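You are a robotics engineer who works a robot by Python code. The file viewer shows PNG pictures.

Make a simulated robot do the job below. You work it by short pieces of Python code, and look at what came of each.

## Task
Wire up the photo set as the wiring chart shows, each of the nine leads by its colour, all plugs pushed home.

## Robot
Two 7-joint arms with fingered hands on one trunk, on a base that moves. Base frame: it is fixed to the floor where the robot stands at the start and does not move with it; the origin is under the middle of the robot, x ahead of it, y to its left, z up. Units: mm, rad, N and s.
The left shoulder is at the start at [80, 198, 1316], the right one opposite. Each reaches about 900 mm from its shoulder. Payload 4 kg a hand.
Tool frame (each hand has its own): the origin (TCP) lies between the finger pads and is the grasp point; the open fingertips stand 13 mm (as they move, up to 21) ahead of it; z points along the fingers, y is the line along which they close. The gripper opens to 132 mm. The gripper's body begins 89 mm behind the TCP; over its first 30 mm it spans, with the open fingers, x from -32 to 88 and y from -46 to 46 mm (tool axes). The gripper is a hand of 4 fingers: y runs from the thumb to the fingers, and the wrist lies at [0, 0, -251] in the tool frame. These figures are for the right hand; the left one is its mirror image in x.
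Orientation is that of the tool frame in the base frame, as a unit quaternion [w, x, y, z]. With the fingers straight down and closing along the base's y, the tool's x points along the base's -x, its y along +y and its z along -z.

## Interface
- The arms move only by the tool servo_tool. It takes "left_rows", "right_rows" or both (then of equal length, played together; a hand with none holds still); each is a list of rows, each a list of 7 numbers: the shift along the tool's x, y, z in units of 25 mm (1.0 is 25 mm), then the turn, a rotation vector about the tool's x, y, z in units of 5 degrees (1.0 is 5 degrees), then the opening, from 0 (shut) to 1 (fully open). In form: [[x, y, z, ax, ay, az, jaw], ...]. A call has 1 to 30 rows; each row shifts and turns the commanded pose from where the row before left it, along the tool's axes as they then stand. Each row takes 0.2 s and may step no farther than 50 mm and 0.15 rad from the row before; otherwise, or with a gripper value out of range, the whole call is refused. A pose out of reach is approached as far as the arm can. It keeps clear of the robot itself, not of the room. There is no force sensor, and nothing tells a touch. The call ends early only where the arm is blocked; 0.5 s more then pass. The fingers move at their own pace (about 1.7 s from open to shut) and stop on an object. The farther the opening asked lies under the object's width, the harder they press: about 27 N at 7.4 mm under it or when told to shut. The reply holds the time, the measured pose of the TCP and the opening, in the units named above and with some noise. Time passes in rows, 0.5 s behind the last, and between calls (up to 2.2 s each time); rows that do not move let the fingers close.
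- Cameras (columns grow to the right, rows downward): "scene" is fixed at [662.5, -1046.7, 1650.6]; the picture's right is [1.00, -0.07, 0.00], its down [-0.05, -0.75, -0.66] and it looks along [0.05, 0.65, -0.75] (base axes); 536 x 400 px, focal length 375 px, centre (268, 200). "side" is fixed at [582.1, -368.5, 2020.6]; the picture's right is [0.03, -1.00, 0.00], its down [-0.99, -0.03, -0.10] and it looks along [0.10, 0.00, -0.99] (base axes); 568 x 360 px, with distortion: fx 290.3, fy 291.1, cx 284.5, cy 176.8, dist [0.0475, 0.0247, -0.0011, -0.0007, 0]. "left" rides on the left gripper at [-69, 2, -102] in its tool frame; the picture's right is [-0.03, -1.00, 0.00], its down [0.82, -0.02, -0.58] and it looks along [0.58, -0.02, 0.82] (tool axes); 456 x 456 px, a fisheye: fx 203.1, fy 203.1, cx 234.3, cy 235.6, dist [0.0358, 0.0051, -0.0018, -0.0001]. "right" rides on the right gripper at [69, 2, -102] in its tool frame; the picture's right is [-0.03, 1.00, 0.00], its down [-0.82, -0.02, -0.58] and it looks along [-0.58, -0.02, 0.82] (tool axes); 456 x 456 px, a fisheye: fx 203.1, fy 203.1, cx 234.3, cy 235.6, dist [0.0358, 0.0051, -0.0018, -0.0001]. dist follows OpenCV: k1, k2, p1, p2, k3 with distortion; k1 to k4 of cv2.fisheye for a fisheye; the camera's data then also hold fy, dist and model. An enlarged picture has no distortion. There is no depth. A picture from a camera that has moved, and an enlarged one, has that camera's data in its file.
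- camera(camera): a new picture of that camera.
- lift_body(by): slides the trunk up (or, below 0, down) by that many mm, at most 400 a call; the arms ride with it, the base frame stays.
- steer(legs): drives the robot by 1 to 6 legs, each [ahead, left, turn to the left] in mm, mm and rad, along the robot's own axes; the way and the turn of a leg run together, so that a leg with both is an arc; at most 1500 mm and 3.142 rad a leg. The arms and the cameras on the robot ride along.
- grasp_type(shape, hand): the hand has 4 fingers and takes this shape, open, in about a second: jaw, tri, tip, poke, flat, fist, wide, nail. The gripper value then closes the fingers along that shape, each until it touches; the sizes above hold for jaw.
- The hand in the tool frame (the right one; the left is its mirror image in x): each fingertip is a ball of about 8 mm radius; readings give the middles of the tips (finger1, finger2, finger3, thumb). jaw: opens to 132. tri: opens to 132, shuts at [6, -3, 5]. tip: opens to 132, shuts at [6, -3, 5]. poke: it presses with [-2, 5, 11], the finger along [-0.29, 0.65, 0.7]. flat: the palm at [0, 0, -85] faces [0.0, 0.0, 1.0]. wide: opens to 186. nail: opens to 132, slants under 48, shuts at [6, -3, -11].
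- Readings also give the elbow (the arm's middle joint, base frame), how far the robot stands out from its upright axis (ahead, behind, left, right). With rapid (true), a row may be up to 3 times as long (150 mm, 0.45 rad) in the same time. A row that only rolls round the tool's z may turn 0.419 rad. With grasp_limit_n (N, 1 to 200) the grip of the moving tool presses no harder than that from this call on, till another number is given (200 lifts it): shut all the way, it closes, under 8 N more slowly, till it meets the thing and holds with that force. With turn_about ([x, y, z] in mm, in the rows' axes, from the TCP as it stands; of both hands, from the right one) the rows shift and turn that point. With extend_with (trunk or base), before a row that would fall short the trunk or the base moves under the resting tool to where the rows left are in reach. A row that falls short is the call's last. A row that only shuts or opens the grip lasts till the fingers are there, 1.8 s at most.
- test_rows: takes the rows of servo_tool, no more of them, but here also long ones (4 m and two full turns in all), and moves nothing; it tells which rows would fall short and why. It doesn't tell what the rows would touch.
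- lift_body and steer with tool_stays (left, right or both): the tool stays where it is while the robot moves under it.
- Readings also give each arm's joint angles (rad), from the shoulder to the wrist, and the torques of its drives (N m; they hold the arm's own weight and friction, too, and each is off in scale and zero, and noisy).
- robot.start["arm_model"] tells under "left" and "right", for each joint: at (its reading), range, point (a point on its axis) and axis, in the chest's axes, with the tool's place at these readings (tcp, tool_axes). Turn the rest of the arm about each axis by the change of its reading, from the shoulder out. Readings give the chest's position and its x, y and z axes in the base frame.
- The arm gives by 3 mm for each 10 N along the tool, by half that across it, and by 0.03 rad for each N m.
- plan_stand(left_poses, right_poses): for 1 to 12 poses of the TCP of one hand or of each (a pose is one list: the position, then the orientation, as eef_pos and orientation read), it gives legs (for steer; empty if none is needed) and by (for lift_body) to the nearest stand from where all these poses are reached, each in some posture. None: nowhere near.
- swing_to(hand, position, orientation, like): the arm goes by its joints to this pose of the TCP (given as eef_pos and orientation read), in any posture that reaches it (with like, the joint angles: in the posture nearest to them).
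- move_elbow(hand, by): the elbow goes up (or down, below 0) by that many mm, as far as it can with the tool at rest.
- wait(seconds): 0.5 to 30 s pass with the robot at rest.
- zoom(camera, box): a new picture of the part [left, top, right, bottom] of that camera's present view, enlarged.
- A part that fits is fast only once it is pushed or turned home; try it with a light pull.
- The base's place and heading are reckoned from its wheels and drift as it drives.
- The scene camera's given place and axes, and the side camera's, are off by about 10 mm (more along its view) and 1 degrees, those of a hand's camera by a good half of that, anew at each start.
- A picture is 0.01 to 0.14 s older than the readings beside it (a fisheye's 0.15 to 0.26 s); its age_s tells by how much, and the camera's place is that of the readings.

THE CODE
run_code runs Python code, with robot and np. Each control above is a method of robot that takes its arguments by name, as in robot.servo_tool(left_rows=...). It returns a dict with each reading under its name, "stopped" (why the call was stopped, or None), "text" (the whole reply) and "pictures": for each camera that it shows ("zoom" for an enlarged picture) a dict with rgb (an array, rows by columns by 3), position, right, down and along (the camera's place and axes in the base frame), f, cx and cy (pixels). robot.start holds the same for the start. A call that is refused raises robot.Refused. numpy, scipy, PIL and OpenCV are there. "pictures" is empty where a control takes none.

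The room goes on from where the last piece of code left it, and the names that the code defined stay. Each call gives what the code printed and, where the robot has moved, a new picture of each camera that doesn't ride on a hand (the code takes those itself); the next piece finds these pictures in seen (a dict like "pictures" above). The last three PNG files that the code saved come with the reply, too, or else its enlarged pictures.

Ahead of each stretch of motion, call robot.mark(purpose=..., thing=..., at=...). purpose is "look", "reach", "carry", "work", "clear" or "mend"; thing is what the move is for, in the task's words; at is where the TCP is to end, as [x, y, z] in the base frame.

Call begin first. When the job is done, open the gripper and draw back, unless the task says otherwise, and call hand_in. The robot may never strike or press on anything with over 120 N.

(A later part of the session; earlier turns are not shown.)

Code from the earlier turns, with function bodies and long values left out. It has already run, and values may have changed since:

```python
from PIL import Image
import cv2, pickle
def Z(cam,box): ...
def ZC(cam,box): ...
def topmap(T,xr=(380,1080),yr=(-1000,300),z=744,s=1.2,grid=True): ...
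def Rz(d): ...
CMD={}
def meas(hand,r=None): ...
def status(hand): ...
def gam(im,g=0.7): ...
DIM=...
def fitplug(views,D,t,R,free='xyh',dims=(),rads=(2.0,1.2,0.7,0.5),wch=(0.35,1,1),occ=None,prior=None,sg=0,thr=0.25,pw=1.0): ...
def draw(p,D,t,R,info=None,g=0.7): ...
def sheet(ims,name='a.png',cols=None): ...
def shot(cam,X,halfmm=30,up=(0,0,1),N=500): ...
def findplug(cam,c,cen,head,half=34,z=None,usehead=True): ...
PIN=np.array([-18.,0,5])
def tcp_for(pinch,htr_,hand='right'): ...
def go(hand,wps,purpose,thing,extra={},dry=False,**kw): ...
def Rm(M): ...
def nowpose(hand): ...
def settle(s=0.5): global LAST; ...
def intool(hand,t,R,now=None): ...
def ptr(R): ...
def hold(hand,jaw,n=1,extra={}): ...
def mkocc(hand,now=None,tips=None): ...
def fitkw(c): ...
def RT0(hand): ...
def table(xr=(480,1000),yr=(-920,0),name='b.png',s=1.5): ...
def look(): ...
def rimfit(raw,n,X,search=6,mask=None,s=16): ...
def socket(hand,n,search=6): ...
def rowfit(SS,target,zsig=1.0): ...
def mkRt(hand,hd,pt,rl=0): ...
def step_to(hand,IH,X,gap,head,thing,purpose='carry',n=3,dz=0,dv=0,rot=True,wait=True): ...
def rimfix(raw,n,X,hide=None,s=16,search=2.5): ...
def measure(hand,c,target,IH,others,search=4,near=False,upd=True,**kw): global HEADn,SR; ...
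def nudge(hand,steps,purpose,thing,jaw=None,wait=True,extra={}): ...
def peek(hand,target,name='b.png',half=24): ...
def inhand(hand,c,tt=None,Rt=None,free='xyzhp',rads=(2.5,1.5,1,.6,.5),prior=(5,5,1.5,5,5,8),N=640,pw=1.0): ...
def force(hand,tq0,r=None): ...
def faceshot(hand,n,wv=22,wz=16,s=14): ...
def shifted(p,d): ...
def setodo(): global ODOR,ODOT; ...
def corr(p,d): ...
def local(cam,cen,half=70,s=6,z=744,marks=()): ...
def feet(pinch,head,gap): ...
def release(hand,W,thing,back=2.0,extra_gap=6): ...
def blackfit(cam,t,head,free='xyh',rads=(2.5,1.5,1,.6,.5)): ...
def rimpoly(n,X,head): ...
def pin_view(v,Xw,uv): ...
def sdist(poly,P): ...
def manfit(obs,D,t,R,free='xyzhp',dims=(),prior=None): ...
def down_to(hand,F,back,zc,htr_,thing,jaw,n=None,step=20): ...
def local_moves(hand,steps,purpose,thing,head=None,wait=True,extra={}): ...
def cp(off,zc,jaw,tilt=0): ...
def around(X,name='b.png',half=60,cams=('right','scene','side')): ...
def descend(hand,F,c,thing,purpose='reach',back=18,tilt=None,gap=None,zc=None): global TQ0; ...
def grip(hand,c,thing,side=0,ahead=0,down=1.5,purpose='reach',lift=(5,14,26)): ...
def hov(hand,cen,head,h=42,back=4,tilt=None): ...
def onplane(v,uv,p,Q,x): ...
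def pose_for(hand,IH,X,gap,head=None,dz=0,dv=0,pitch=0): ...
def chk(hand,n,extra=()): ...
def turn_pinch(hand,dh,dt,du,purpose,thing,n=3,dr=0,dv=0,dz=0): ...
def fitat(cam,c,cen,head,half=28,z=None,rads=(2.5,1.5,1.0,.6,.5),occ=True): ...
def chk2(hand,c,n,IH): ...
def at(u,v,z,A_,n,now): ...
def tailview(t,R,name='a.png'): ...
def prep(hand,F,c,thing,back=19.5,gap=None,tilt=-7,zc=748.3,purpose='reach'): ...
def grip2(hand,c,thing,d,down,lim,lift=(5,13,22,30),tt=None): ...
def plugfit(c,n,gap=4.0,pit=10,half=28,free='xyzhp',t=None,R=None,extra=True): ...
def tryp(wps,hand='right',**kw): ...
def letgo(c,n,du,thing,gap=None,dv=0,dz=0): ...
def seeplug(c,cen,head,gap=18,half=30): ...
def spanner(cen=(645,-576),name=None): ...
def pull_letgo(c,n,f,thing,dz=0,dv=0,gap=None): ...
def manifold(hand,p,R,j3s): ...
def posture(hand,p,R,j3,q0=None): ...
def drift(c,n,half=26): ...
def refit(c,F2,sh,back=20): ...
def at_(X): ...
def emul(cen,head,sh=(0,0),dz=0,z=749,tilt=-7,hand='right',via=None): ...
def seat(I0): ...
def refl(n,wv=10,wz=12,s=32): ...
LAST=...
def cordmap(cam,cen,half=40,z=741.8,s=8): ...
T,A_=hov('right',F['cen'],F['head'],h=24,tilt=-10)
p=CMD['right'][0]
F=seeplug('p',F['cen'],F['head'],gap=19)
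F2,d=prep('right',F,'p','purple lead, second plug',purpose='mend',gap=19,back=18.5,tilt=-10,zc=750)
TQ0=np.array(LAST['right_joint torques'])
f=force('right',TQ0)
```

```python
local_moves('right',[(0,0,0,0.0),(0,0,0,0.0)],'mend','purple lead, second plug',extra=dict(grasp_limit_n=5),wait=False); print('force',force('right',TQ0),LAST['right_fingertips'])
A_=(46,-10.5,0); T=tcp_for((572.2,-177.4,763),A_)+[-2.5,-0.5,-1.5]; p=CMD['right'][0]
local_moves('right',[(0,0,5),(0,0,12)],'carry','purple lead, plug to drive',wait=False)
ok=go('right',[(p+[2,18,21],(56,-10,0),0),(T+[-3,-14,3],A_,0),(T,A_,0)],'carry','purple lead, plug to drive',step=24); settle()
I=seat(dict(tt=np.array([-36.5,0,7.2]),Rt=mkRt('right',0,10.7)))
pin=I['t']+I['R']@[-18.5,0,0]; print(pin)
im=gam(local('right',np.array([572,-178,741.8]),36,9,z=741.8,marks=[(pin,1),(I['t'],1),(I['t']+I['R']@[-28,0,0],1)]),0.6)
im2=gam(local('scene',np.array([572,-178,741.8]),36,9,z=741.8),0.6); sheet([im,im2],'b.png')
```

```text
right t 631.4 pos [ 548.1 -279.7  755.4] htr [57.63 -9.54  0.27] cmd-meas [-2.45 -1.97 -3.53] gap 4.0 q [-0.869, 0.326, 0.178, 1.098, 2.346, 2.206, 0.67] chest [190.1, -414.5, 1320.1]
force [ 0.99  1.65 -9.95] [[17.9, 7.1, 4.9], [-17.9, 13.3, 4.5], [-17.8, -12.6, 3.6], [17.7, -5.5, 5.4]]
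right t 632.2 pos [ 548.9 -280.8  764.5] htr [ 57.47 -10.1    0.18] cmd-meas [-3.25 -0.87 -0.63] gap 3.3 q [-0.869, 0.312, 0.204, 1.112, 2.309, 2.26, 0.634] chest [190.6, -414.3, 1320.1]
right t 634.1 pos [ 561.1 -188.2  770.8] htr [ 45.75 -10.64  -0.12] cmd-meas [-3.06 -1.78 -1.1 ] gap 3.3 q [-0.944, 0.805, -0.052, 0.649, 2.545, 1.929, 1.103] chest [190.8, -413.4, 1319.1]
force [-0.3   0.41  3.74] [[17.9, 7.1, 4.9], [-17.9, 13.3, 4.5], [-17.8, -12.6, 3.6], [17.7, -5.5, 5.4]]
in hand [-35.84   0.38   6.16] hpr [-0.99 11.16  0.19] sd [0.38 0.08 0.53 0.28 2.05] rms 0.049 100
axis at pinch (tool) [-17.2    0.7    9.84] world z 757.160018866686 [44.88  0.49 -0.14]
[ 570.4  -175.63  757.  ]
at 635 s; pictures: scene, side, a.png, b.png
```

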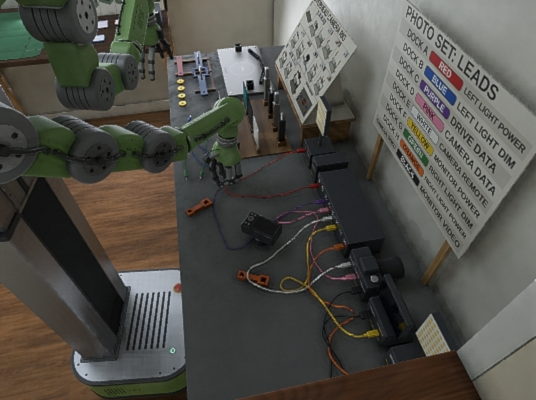

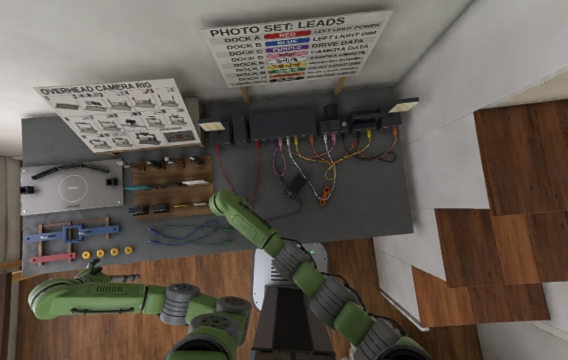

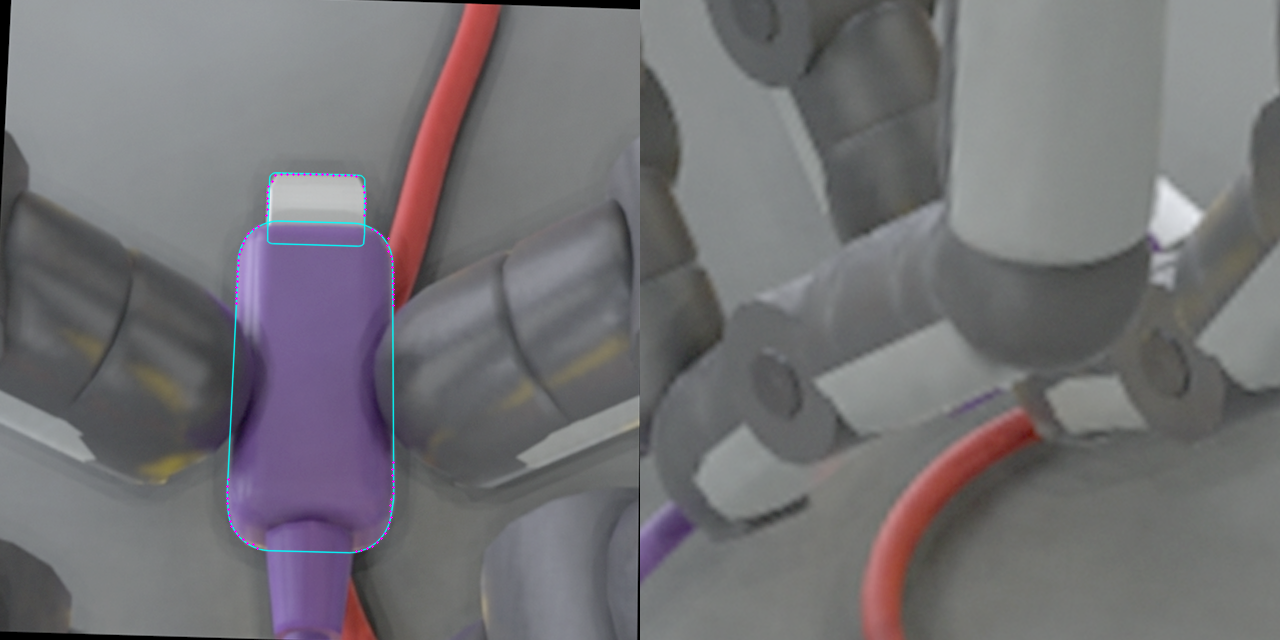

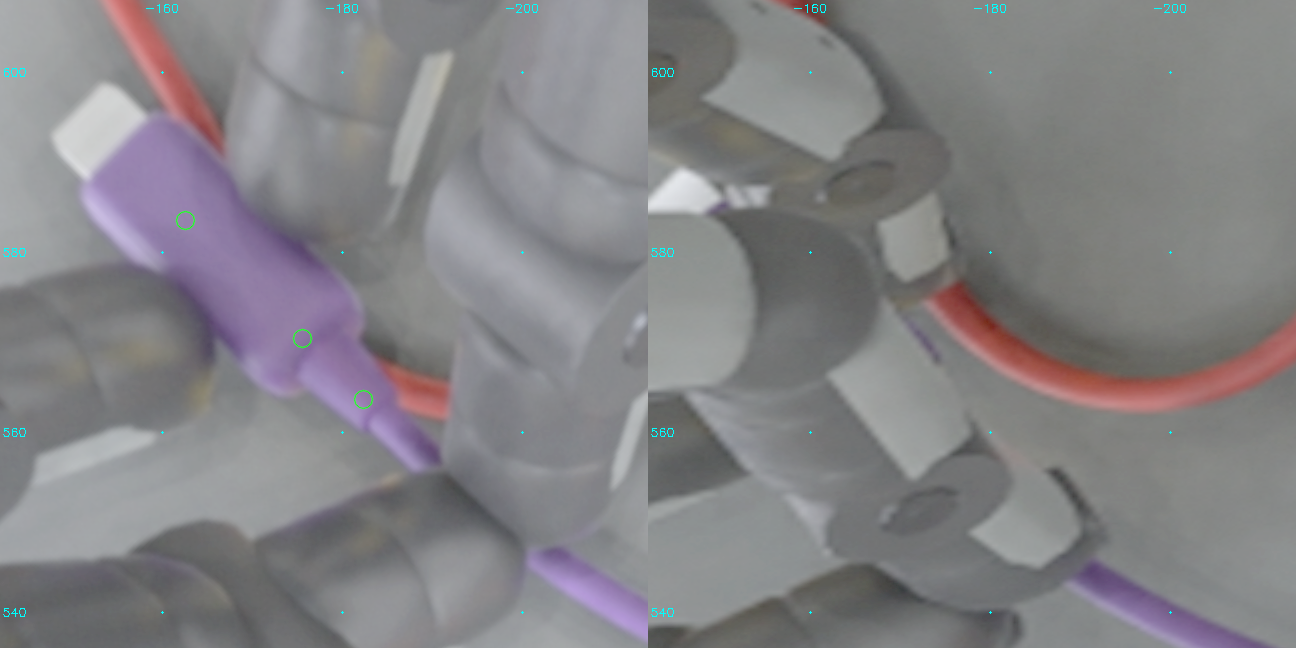

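```python
TQ0=np.array(LAST['right_joint torques'])
local_moves('right',[(0.5,-0.7,-5),(0.5,-0.7,-9),(0.3,-0.9,-12),(0,-1.2,-15)],'work','purple lead, second plug: seat it in the fingers',head=0)
I1=seat(I)
```

```text
right t 636.2 pos [ 561.7 -189.3  755.5] htr [ 45.72 -10.33  -0.  ] cmd-meas [-3.66 -1.88 -0.8 ] gap 3.4 q [-0.939, 0.859, -0.103, 0.574, 2.595, 1.824, 1.147] chest [189.5, -414.2, 1318.3]
force [ 2.28  0.75 -6.33] [[17.9, 7.1, 4.9], [-17.9, 13.3, 4.5], [-17.8, -12.6, 3.6], [17.7, -5.5, 5.4]]
in hand [-35.34   0.53   5.46] hpr [-0.89  9.65  0.17] sd [0.4  0.08 0.51 0.27 2.01] rms 0.041 102
axis at pinch (tool) [-16.61   0.82   8.64] world z 746.1909826225683 [44.97 -0.84 -0.06]
at 636 s; pictures: scene, side, a.png
```

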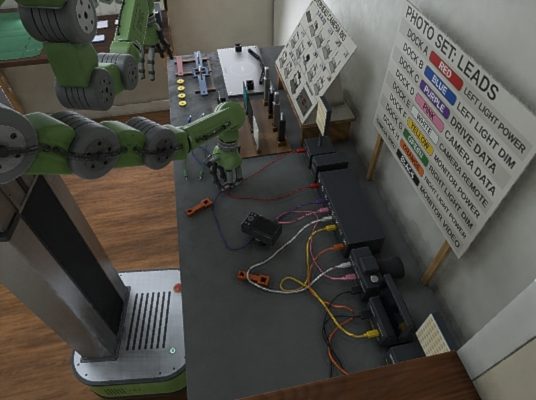

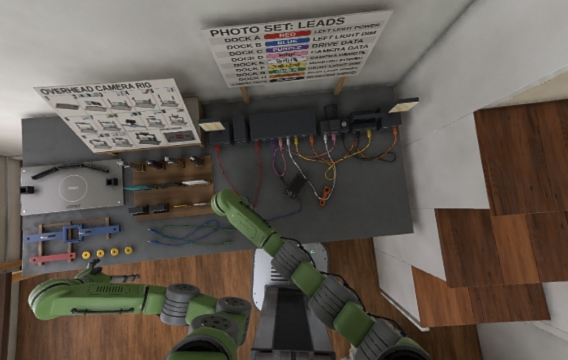

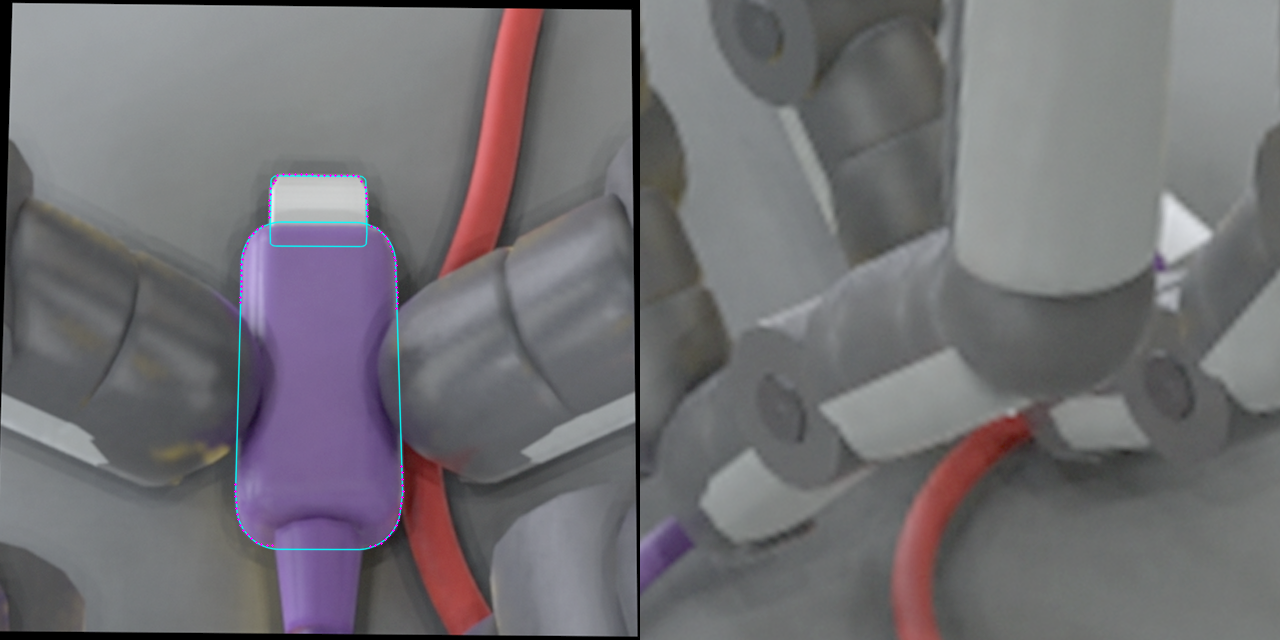

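```python
local_moves('right',[(0,0,-1),(0,0,-2)],'work','purple lead, second plug: seat it in the fingers',head=0)
I1=seat(I1)
local_moves('right',[(0,0,0),(0,0,0)],'work','purple lead, second plug: seat it in the fingers',extra=dict(grasp_limit_n=14),wait=False); print(LAST['right_fingertips'])
local_moves('right',[(0,0,5),(0,0,12),(0,0,20)],'carry','purple lead, plug to drive')
IH=seat(I1)
```

```text
right t 637.2 pos [ 562.  -188.9  755.3] htr [ 45.71 -10.23  -0.05] cmd-meas [-3.96 -2.28 -2.6 ] gap 3.7 q [-0.939, 0.866, -0.108, 0.567, 2.601, 1.815, 1.152] chest [189.2, -414.5, 1318.3]
force [ 2.87  1.85 -9.29] [[17.9, 7.1, 4.9], [-17.9, 13.3, 4.5], [-17.8, -12.6, 3.6], [17.7, -5.5, 5.4]]
in hand [-35.33   0.45   5.31] hpr [-0.89  9.34  0.17] sd [0.41 0.08 0.51 0.27 1.96] rms 0.042 104
axis at pinch (tool) [-16.58   0.74   8.39] world z 746.1785994026872 [44.96 -1.06 -0.1 ]
right t 637.8 pos [ 562.6 -189.   756.1] htr [ 45.71 -10.23  -0.05] cmd-meas [-4.56 -2.18 -3.4 ] gap 3.2 q [-0.939, 0.867, -0.108, 0.565, 2.601, 1.813, 1.154] chest [189.6, -414.1, 1318.2]
[[17.9, 5.9, 4.3], [-17.8, 11.9, 3.0], [-17.7, -10.8, 3.1], [17.7, -4.0, 4.7]]
right t 639.4 pos [ 562.1 -190.8  770.9] htr [ 45.75 -10.54  -0.17] cmd-meas [-4.06 -0.38  1.8 ] gap 3.3 q [-0.941, 0.791, -0.042, 0.663, 2.536, 1.944, 1.093] chest [190.4, -413.4, 1318.4]
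force [0.37 0.16 0.84] [[17.9, 5.9, 4.3], [-17.8, 11.9, 3.0], [-18.4, -11.1, 4.1], [17.7, -4.0, 4.7]]
in hand [-35.45   0.68   5.77] hpr [-0.63  8.86  0.13] sd [0.49 0.1  0.6  0.32 2.24] rms 0.044 84
axis at pinch (tool) [-16.68   0.89   8.7 ] world z 760.380464383437 [45.28 -1.84 -0.15]
at 639 s; pictures: scene, side, a.png
```

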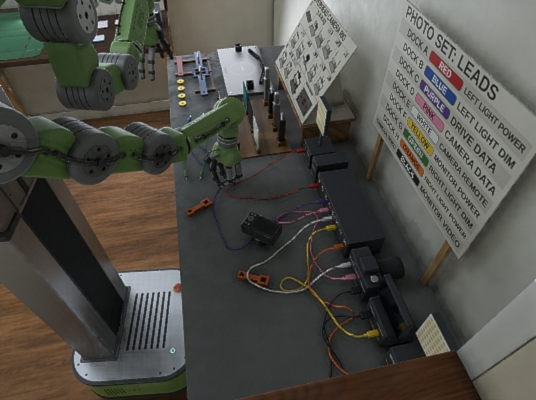

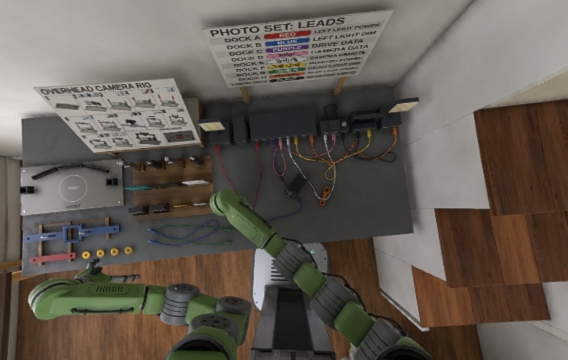

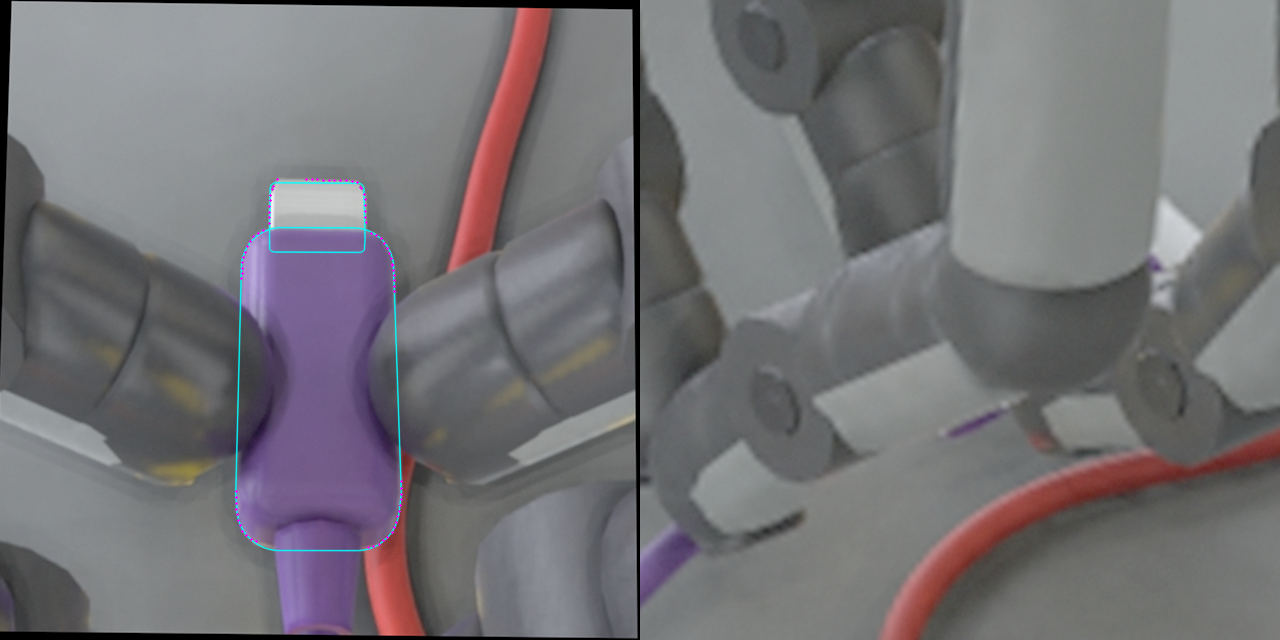

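```python
pl=robot.camera(camera='left')['pictures']['left']; print(pl['position'],pl['along'])
sheet([gam(cv2.resize(pl['rgb'],(800,800)),0.6),gam(cv2.resize(Z('side',[100,190,330,335])['rgb'],(1100,700)),0.7)],'a.png')
T_=[ZC('side',[x0,y0,x0+60,y0+38]) for x0 in (135,185) for y0 in (195,222)]
Image.fromarray(topmap(T_,(380,600),(-190,260),743,3.6)).save('b.png')
```

```text
[ 263.8  236.5 1060. ] [ 0.55 -0.18 -0.81]
at 639 s; pictures: b.png
```

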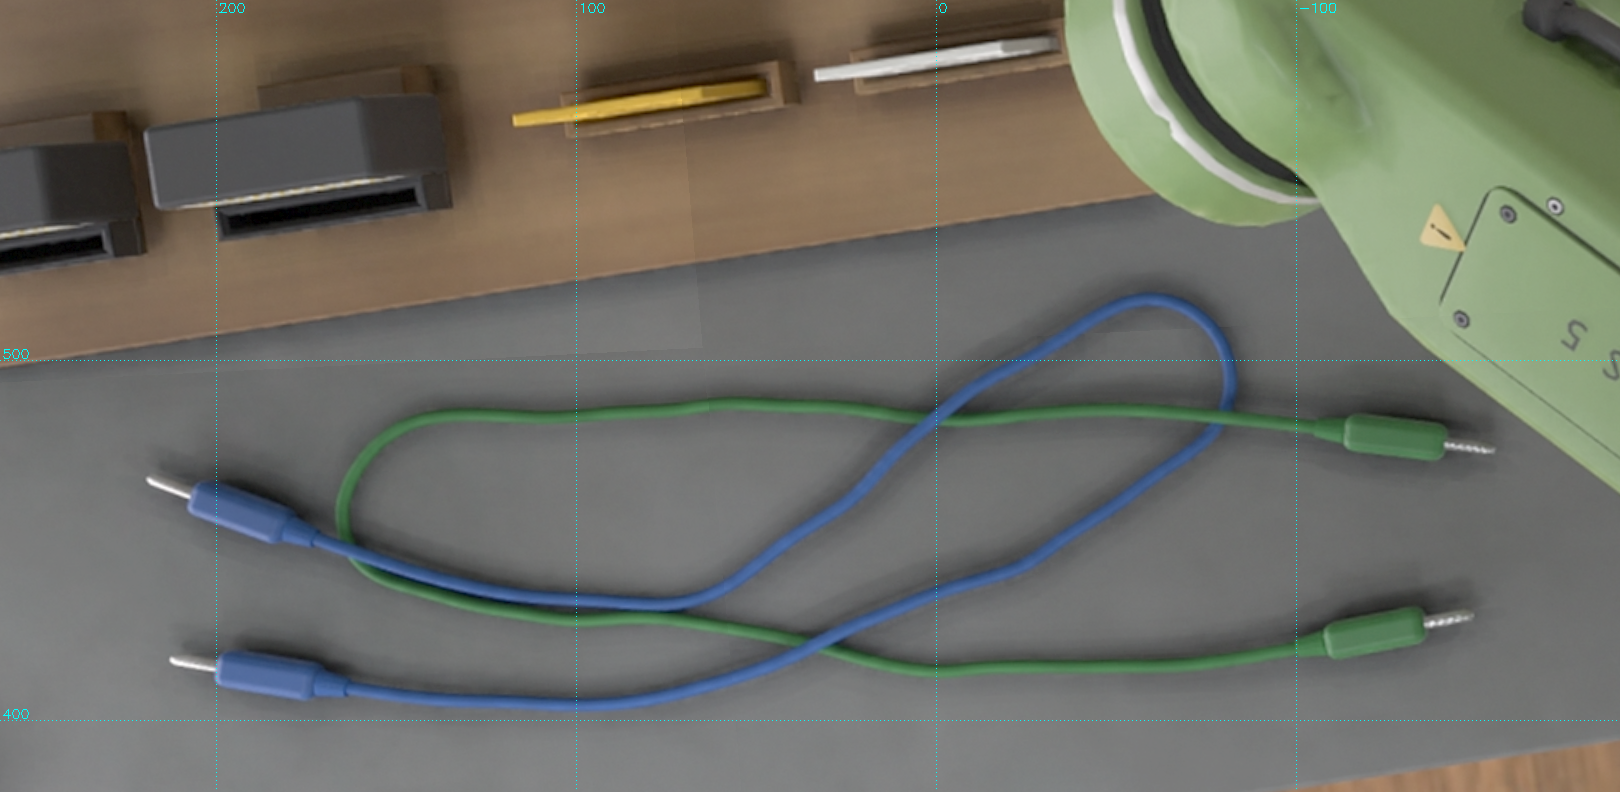

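```python
def steer_to(x,y,h,stays=None,purpose='carry',thing='',at=None):
    global LAST
    b=np.array(LAST['robot x, y, heading']); th=h-b[2]; D=Rz(-np.degrees(b[2]))[:2,:2]@np.array([x-b[0],y-b[1]])
    V=np.eye(2) if abs(th)<1e-4 else np.array([[np.sin(th),-(1-np.cos(th))],[1-np.cos(th),np.sin(th)]])/th
    a=np.linalg.solve(V,D); robot.mark(purpose=purpose,thing=thing,at=[float(v) for v in (meas('right')[0] if at is None else at)])
    r=robot.steer(legs=[[float(a[0]),float(a[1]),float(th)]],**({'tool_stays':stays} if stays else {})); LAST=r; print(a,th,r['stopped'])
    for hd in ('right','left'): CMD[hd][:2]=meas(hd)
    status('right'); print(LAST['robot x, y, heading'],LAST['left_eef_pos'])
steer_to(200,-190,0.535,'right','carry','purple lead, plug to drive')
I=seat(IH)
```

```text
[ 75.84 218.51] 0.52 None
right t 644.7 pos [ 562.4 -198.9  772.8] htr [ 44.76 -10.67   0.3 ] cmd-meas [0. 0. 0.] gap 1.3 q [-0.086, -0.45, 0.471, 1.726, 2.126, 2.499, 0.398] chest [204.4, -187.0, 1318.9]
[205.9, -186.5, 0.519] [25.3, 432.3, 958.6]
force [-16.37 -13.15  12.5 ] [[17.9, 5.9, 4.3], [-17.9, 6.6, 0.0], [-17.5, -5.4, 0.4], [17.7, -4.0, 4.7]]
in hand [-34.72   2.55   4.37] hpr [-1.    9.2   0.13] sd [0.6  0.73 1.29 1.75 2.97] rms 0.09 38
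axis at pinch (tool) [-15.97   2.87   7.41] world z 761.1803695202304 [43.77 -1.5  -0.  ]
at 645 s; pictures: scene, side, a.png
```

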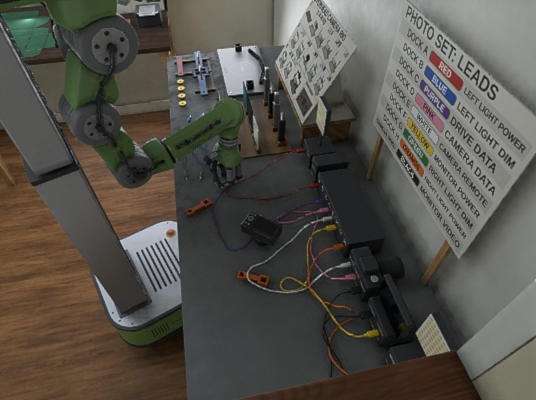

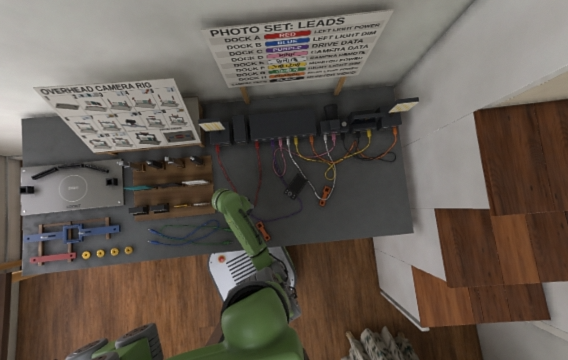

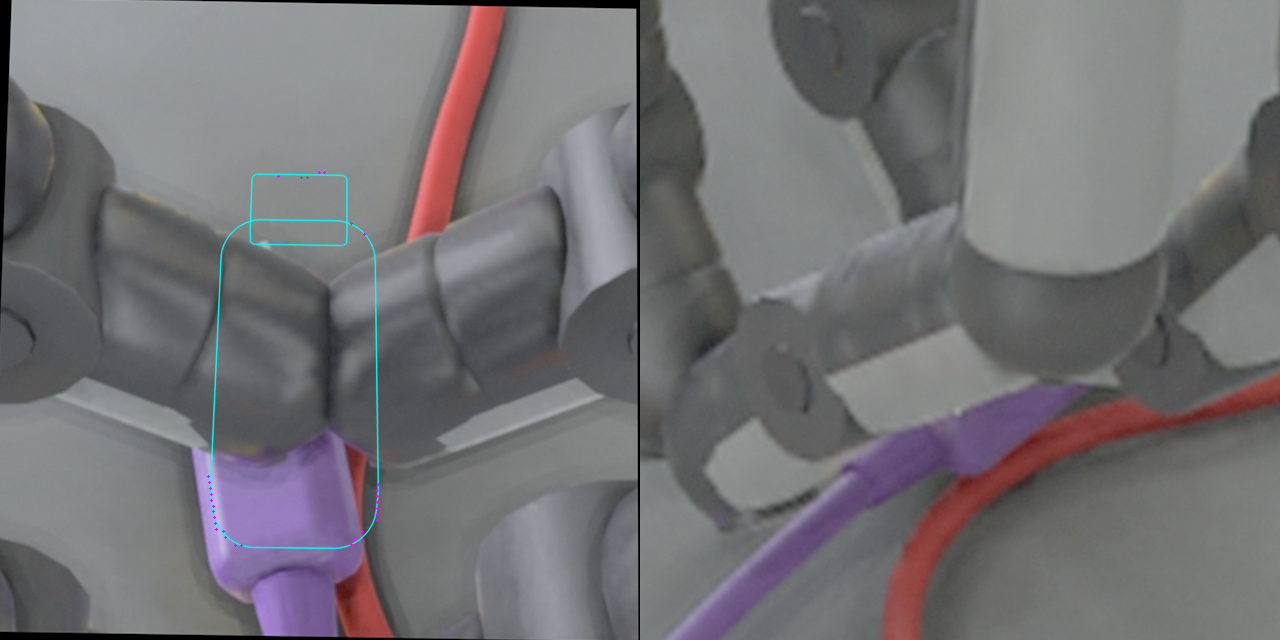

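```python
local_moves('right',[(-2,1,2,22/132),(-4,2,4,22/132),(-4,2,4,22/132)],'mend','purple lead, second plug',extra=dict(grasp_limit_n=5))
p,Q=nowpose('right'); c=p+Q@PIN
F=findplug('right','p',c[:2]+[2,4],52); print(F['cen'],F['head'],F['inf']['rms'])
v=shot('right',F['cen'],28,F['R'][:,0],N=640)
t,R,_,inf=fitplug([v],F['D'],F['t'],F['R'],'xyzhpr' ,rads=(1.5,1,.6,.5),prior=(3,3,2,6,10,20),pw=0.01,occ=mkocc('right')); print(t,ptr(R),inf['rms'],inf['sd'])
sheet([draw(v,F['D'],t,R,inf,0.6),gam(local('right',F['cen']-F['R'][:,0]*12,40,8,z=742,marks=feet((F['t']+F['R']@[-19,0,0]),F['head'],20)),0.55),gam(shot('scene',F['cen'],30,(0,0,1),N=640)['rgb'],0.5)],'a.png')
```

```text
right t 646.2 pos [ 557.4 -200.1  777.3] htr [ 44.63 -10.66   0.03] cmd-meas [ 0.75 -0.2  -0.5 ] gap 21.4 q [-0.089, -0.475, 0.485, 1.745, 2.11, 2.519, 0.387] chest [203.9, -186.6, 1318.9]
[ 572.91 -178.74  744.82] 55.3719122785713 0.12322421306782803
[ 579.81 -168.65  747.35] [53.91 -5.92  2.78] 0.07764789390924226 [0.7  0.12 0.7  0.42 2.7  3.53]
at 646 s; pictures: scene, side, a.png
```

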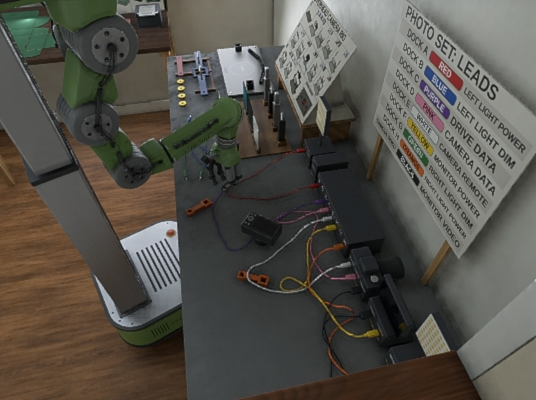

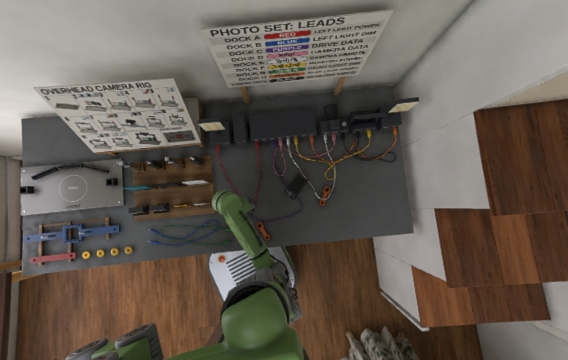

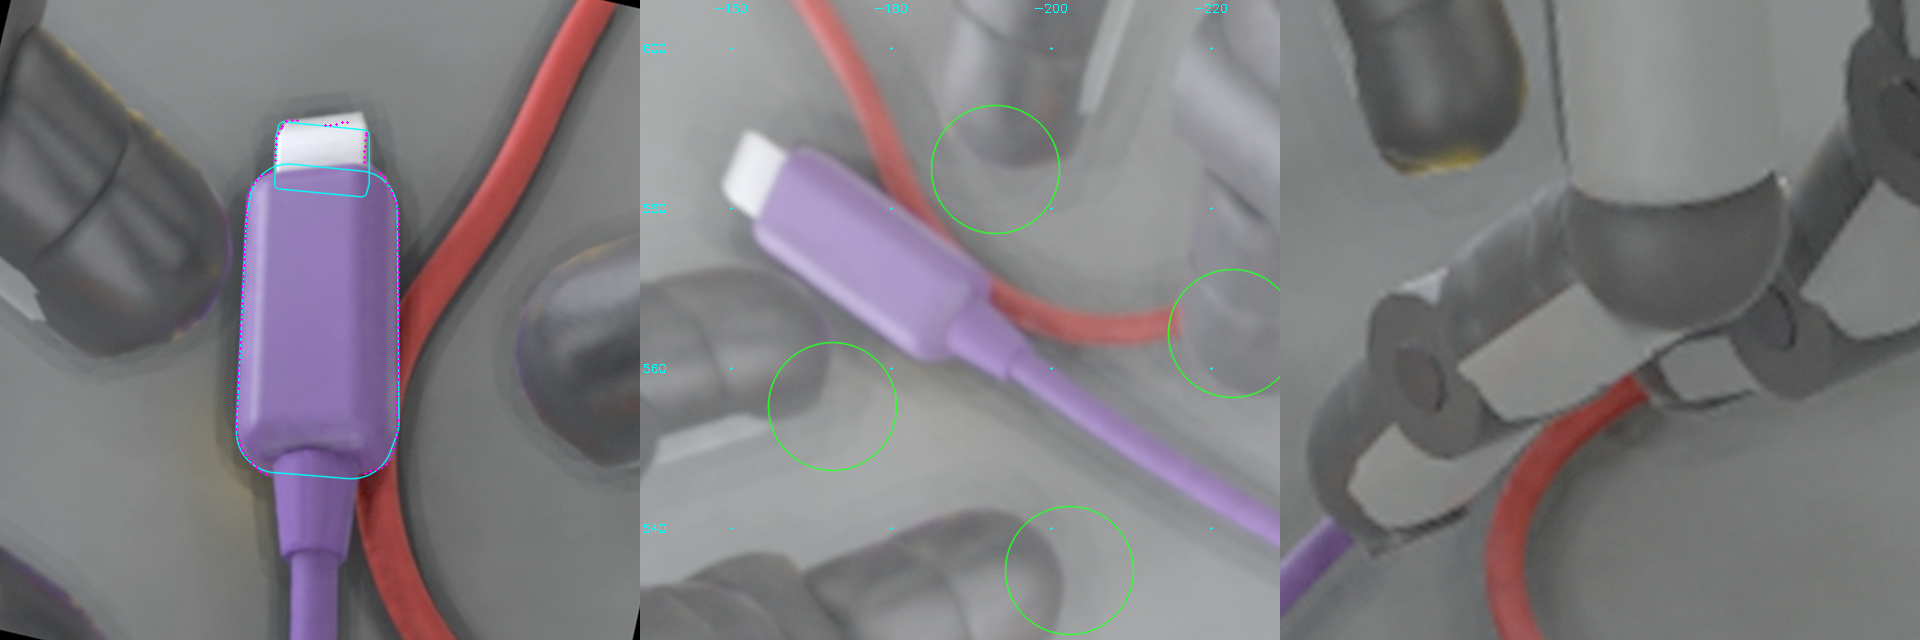

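```python
F['head']=55.0; F['R']=Rz(55.0); F['t']=F['cen']+F['R'][:,0]*13.2
F2,d=prep('right',F,'p','purple lead, second plug',purpose='mend',gap=20,back=18.5,tilt=-10,zc=750)
```

```text
right t 647.5 pos [ 561.7 -196.8  757.9] htr [55.   -9.85  0.21] cmd-meas [-0.11 -0.3   1.08] gap 20.2 q [-0.12, -0.45, 0.435, 1.724, 2.183, 2.389, 0.332] chest [204.0, -186.6, 1318.9]
force [-1.41 -1.65  5.33]
to go (ahead,left,up) [ 1.8  -0.88 -7.08] head 0.7957428692217476 [[17.9, 18.3, 4.9], [-17.9, 17.9, 5.8], [-18.3, -17.8, 5.0], [18.3, -18.4, 6.4]]
at 648 s; pictures: scene, side, a.png
```

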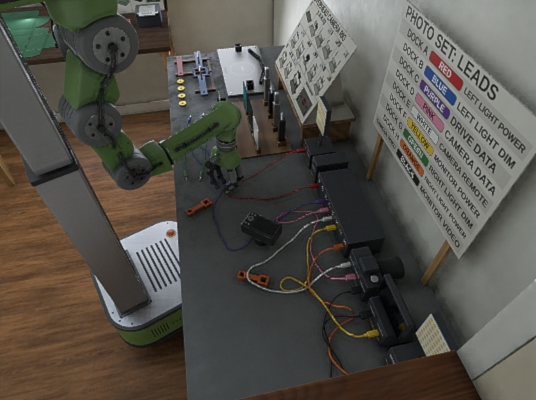

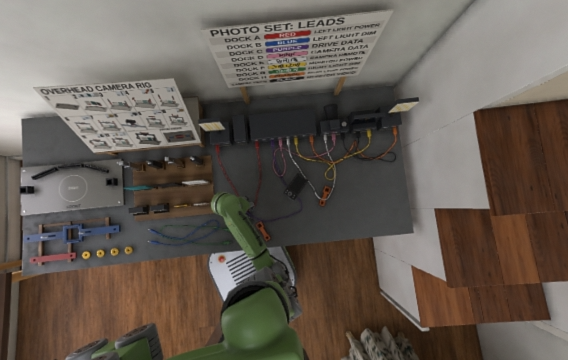

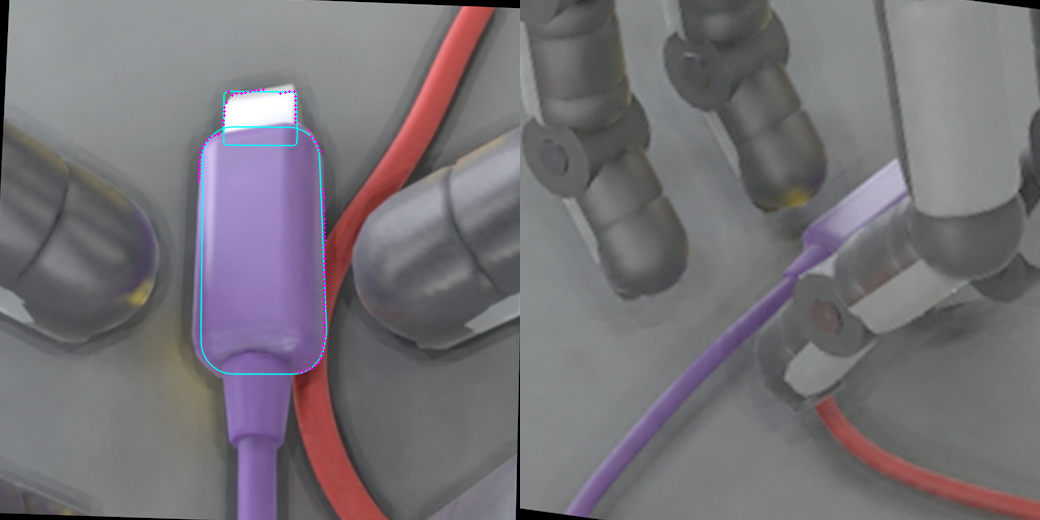

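```python
a=gam(local('side',np.array([483,-275,755.]),50,7,z=756),0.6); b=gam(local('scene',np.array([483,-275,755.]),50,7,z=756),0.6)
sheet([a,b],'a.png')
sheet([gam(local('right',np.array([600,-200,742.]),70,5,z=741.8),0.6),gam(local('scene',np.array([600,-200,742.]),70,5,z=741.8),0.6)],'b.png')
sheet([gam(local('right',np.array([500,-275,755.]),50,7,z=756),0.6)],'c.png')
```

```text
at 648 s; pictures: a.png, b.png, c.png
```

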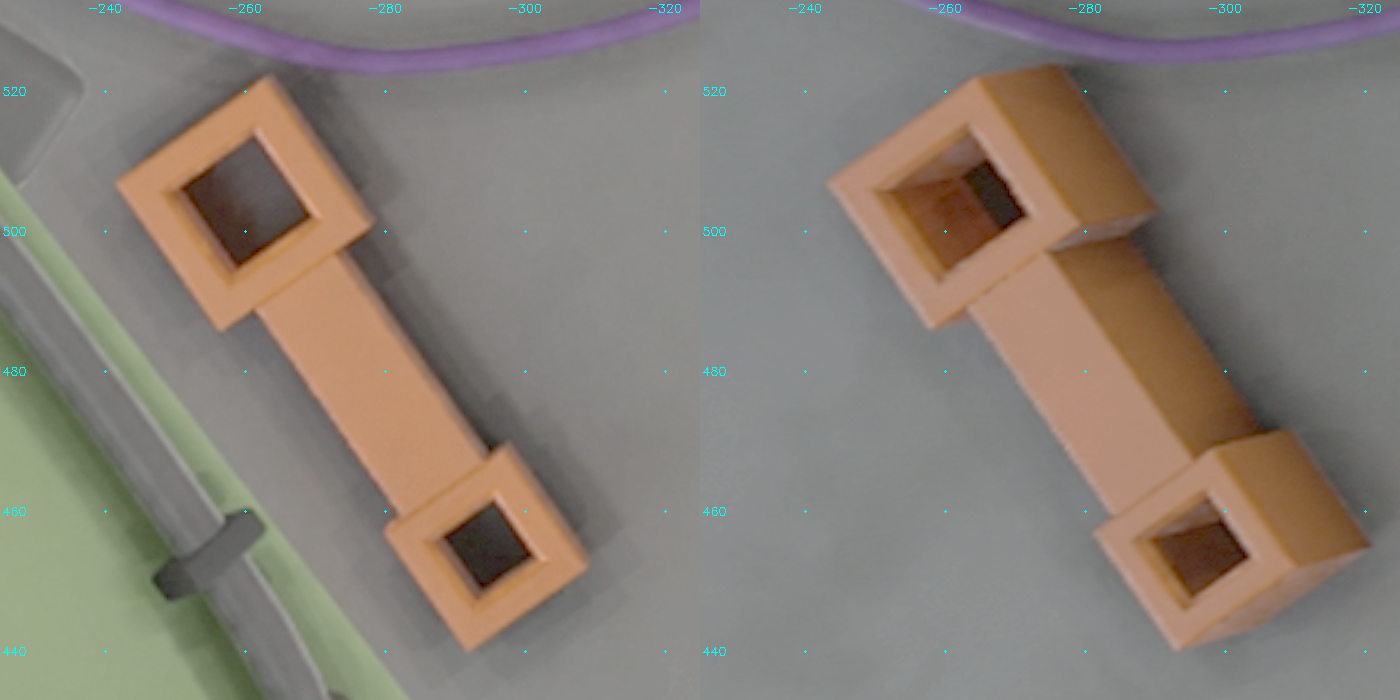

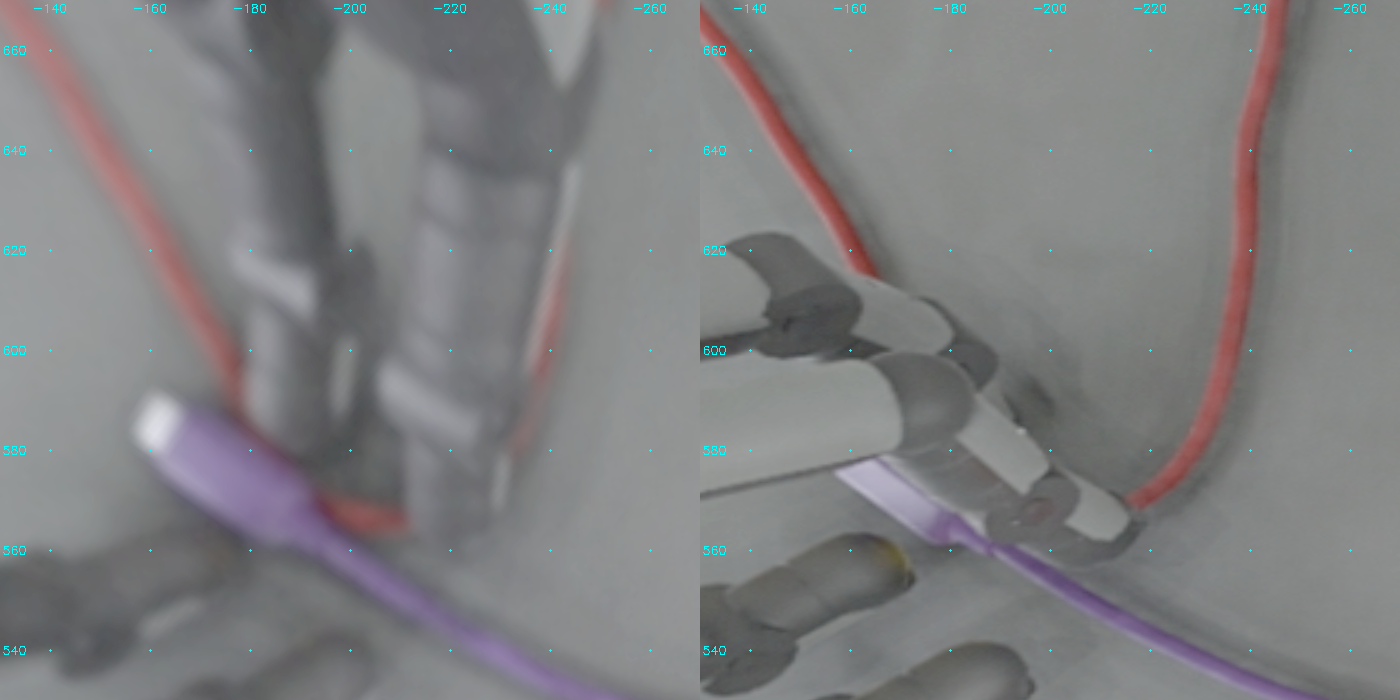

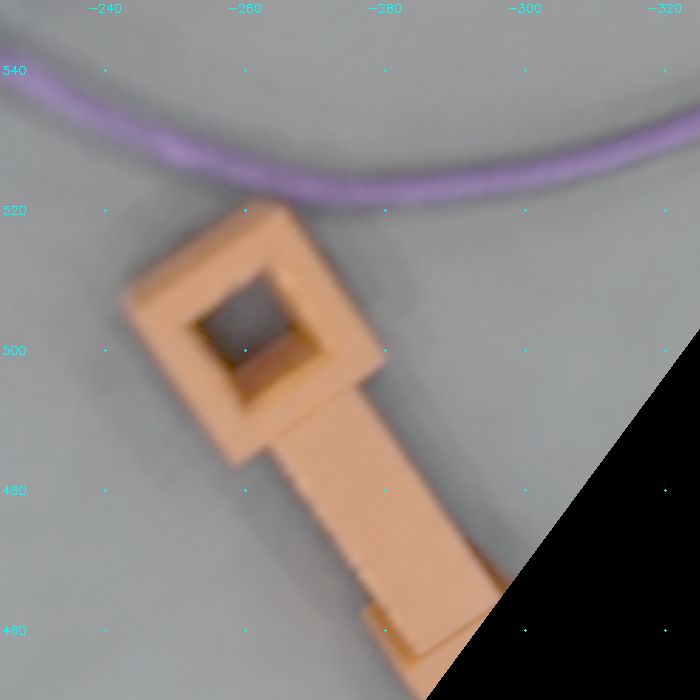

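```python
TQ0=np.array(LAST['right_joint torques'])
local_moves('right',[(0.8,-0.5,-2.2),(0.8,-0.5,-4.2)],'mend','purple lead, second plug'); f=force('right',TQ0); print(f)
G1s=findplug('scene','g',(478.5,-127),262); print(G1s['cen'],G1s['head'],G1s['inf']['rms'])
G1=findplug('right','g',(476,-129.3),262); print(G1['cen'],G1['head'],G1['inf']['rms'])
sheet([draw(f_['v'],f_['D'],f_['t'],f_['R'],f_['inf'],0.6) for f_ in (G1s,G1)],'a.png')
```

```text
right t 649.4 pos [ 563.3 -196.2  757.6] htr [54.72 -9.44 -0.02] cmd-meas [-0.84 -0.53 -2.82] gap 19.9 q [-0.117, -0.445, 0.426, 1.726, 2.197, 2.372, 0.342] chest [203.2, -187.6, 1320.1]
[  2.78   2.44 -11.01]
[ 478.91 -127.52  745.  ] 263.4341709378549 0.06897350735872118
[ 477.99 -132.58  745.  ] 282.1639715510903 0.12035963480032925
at 649 s; pictures: scene, side, a.png
```

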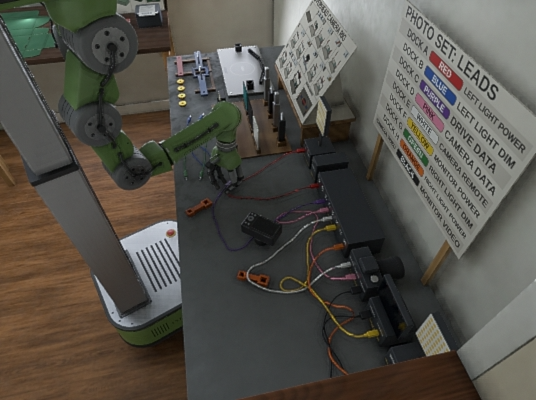

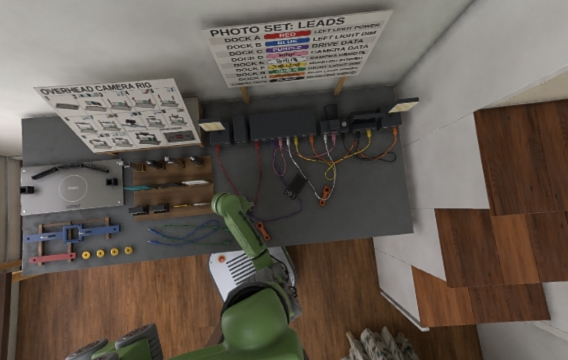

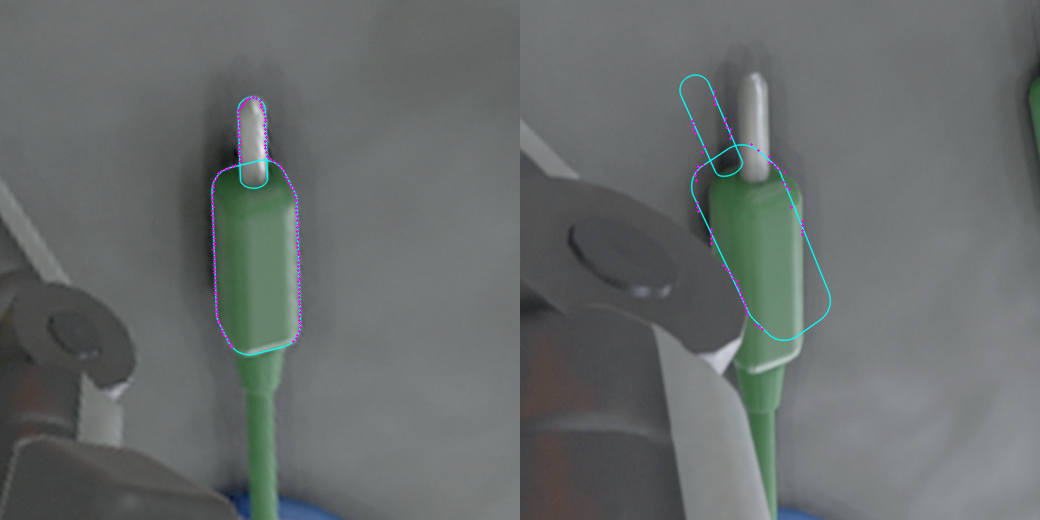

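```python
G1=fitat('right','g',(479,-128),263.4,rads=(2,1.2,.8,.5)); print(G1['cen'],G1['head'],G1['inf']['rms'])
sheet([draw(G1['v'],G1['D'],G1['t'],G1['R'],G1['inf'],0.6)],'c.png')
gc=G1['cen'] if abs(G1['head']-263.4)<3 else np.array([478.5,-128.5,745])
local_moves('right',[(0,0,0,0.0),(0,0,0,0.0)],'mend','purple lead, second plug',extra=dict(grasp_limit_n=5),wait=False); print('force',force('right',TQ0),LAST['right_fingertips'])
A_=(90,-10.5,0); T=tcp_for((gc[0],gc[1],766.5),A_)+[0,0,0.5]; p=CMD['right'][0]
local_moves('right',[(0,0,5),(0,0,14)],'carry','purple lead, plug to drive',wait=False)
ok=go('right',[(p+[-14,8,36],(62,-10,0),0),(T+[14,-8,20],(86,-10.5,0),0),(T,A_,0)],'carry','purple lead, plug to drive',step=30,astep=8); settle()
I=seat(dict(tt=np.array([-36.5,0,7.0]),Rt=mkRt('right',0,10.7)))
pin=I['t']+I['R']@[-18.5,0,0]; print(pin)
im=draw(I['v'],DIM['jack'],np.r_[gc[:2],745]+Rz(263.4)[:,0]*14,Rz(263.4),None,0.6); sheet([im,gam(shot('scene',gc+[0,0,8],30,(0,0,1),N=640)['rgb'],0.5)],'b.png')
```

```text
[ 479.27 -129.46  745.  ] 263.2946147576777 0.06518386336594395
right t 650.7 pos [ 563.5 -196.4  757.4] htr [54.81 -9.54 -0.22] cmd-meas [-1.04 -0.33 -2.62] gap 1.4 q [-0.117, -0.445, 0.426, 1.726, 2.196, 2.37, 0.346] chest [203.4, -187.1, 1320.0]
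force [-0.23  1.1  -8.06] [[17.7, 7.2, 4.6], [-18.1, 12.2, 4.6], [-18.4, -13.5, 5.1], [17.6, -4.0, 4.5]]
right t 652.1 pos [ 562.1 -196.   767.2] htr [54.88 -9.8   0.05] cmd-meas [ 0.36 -0.73  1.58] gap 1.0 q [-0.119, -0.459, 0.461, 1.728, 2.155, 2.429, 0.3] chest [203.9, -187.0, 1320.0]
right t 653.9 pos [ 479.5 -145.9  773.5] htr [ 89.99 -10.47  -0.08] cmd-meas [-0.23 -0.34  1.7 ] gap 1.0 q [-0.6, -0.552, 0.496, 1.789, 2.122, 2.433, 0.161] chest [203.9, -186.9, 1320.0]
force [-0.21 -0.93  0.85] [[17.5, 8.1, 5.4], [-17.4, 12.6, 6.1], [-18.4, -13.5, 5.1], [17.6, -4.0, 4.5]]
in hand [-35.39  -0.67   5.6 ] hpr [-0.17  7.9   0.03] sd [0.56 0.09 0.67 0.38 2.55] rms 0.079 93
axis at pinch (tool) [-16.57  -0.61   8.21] world z 762.3448796447427 [89.83 -2.53 -0.14]
[ 481.52 -129.12  763.16]
at 654 s; pictures: scene, side, c.png, a.png, b.png
```

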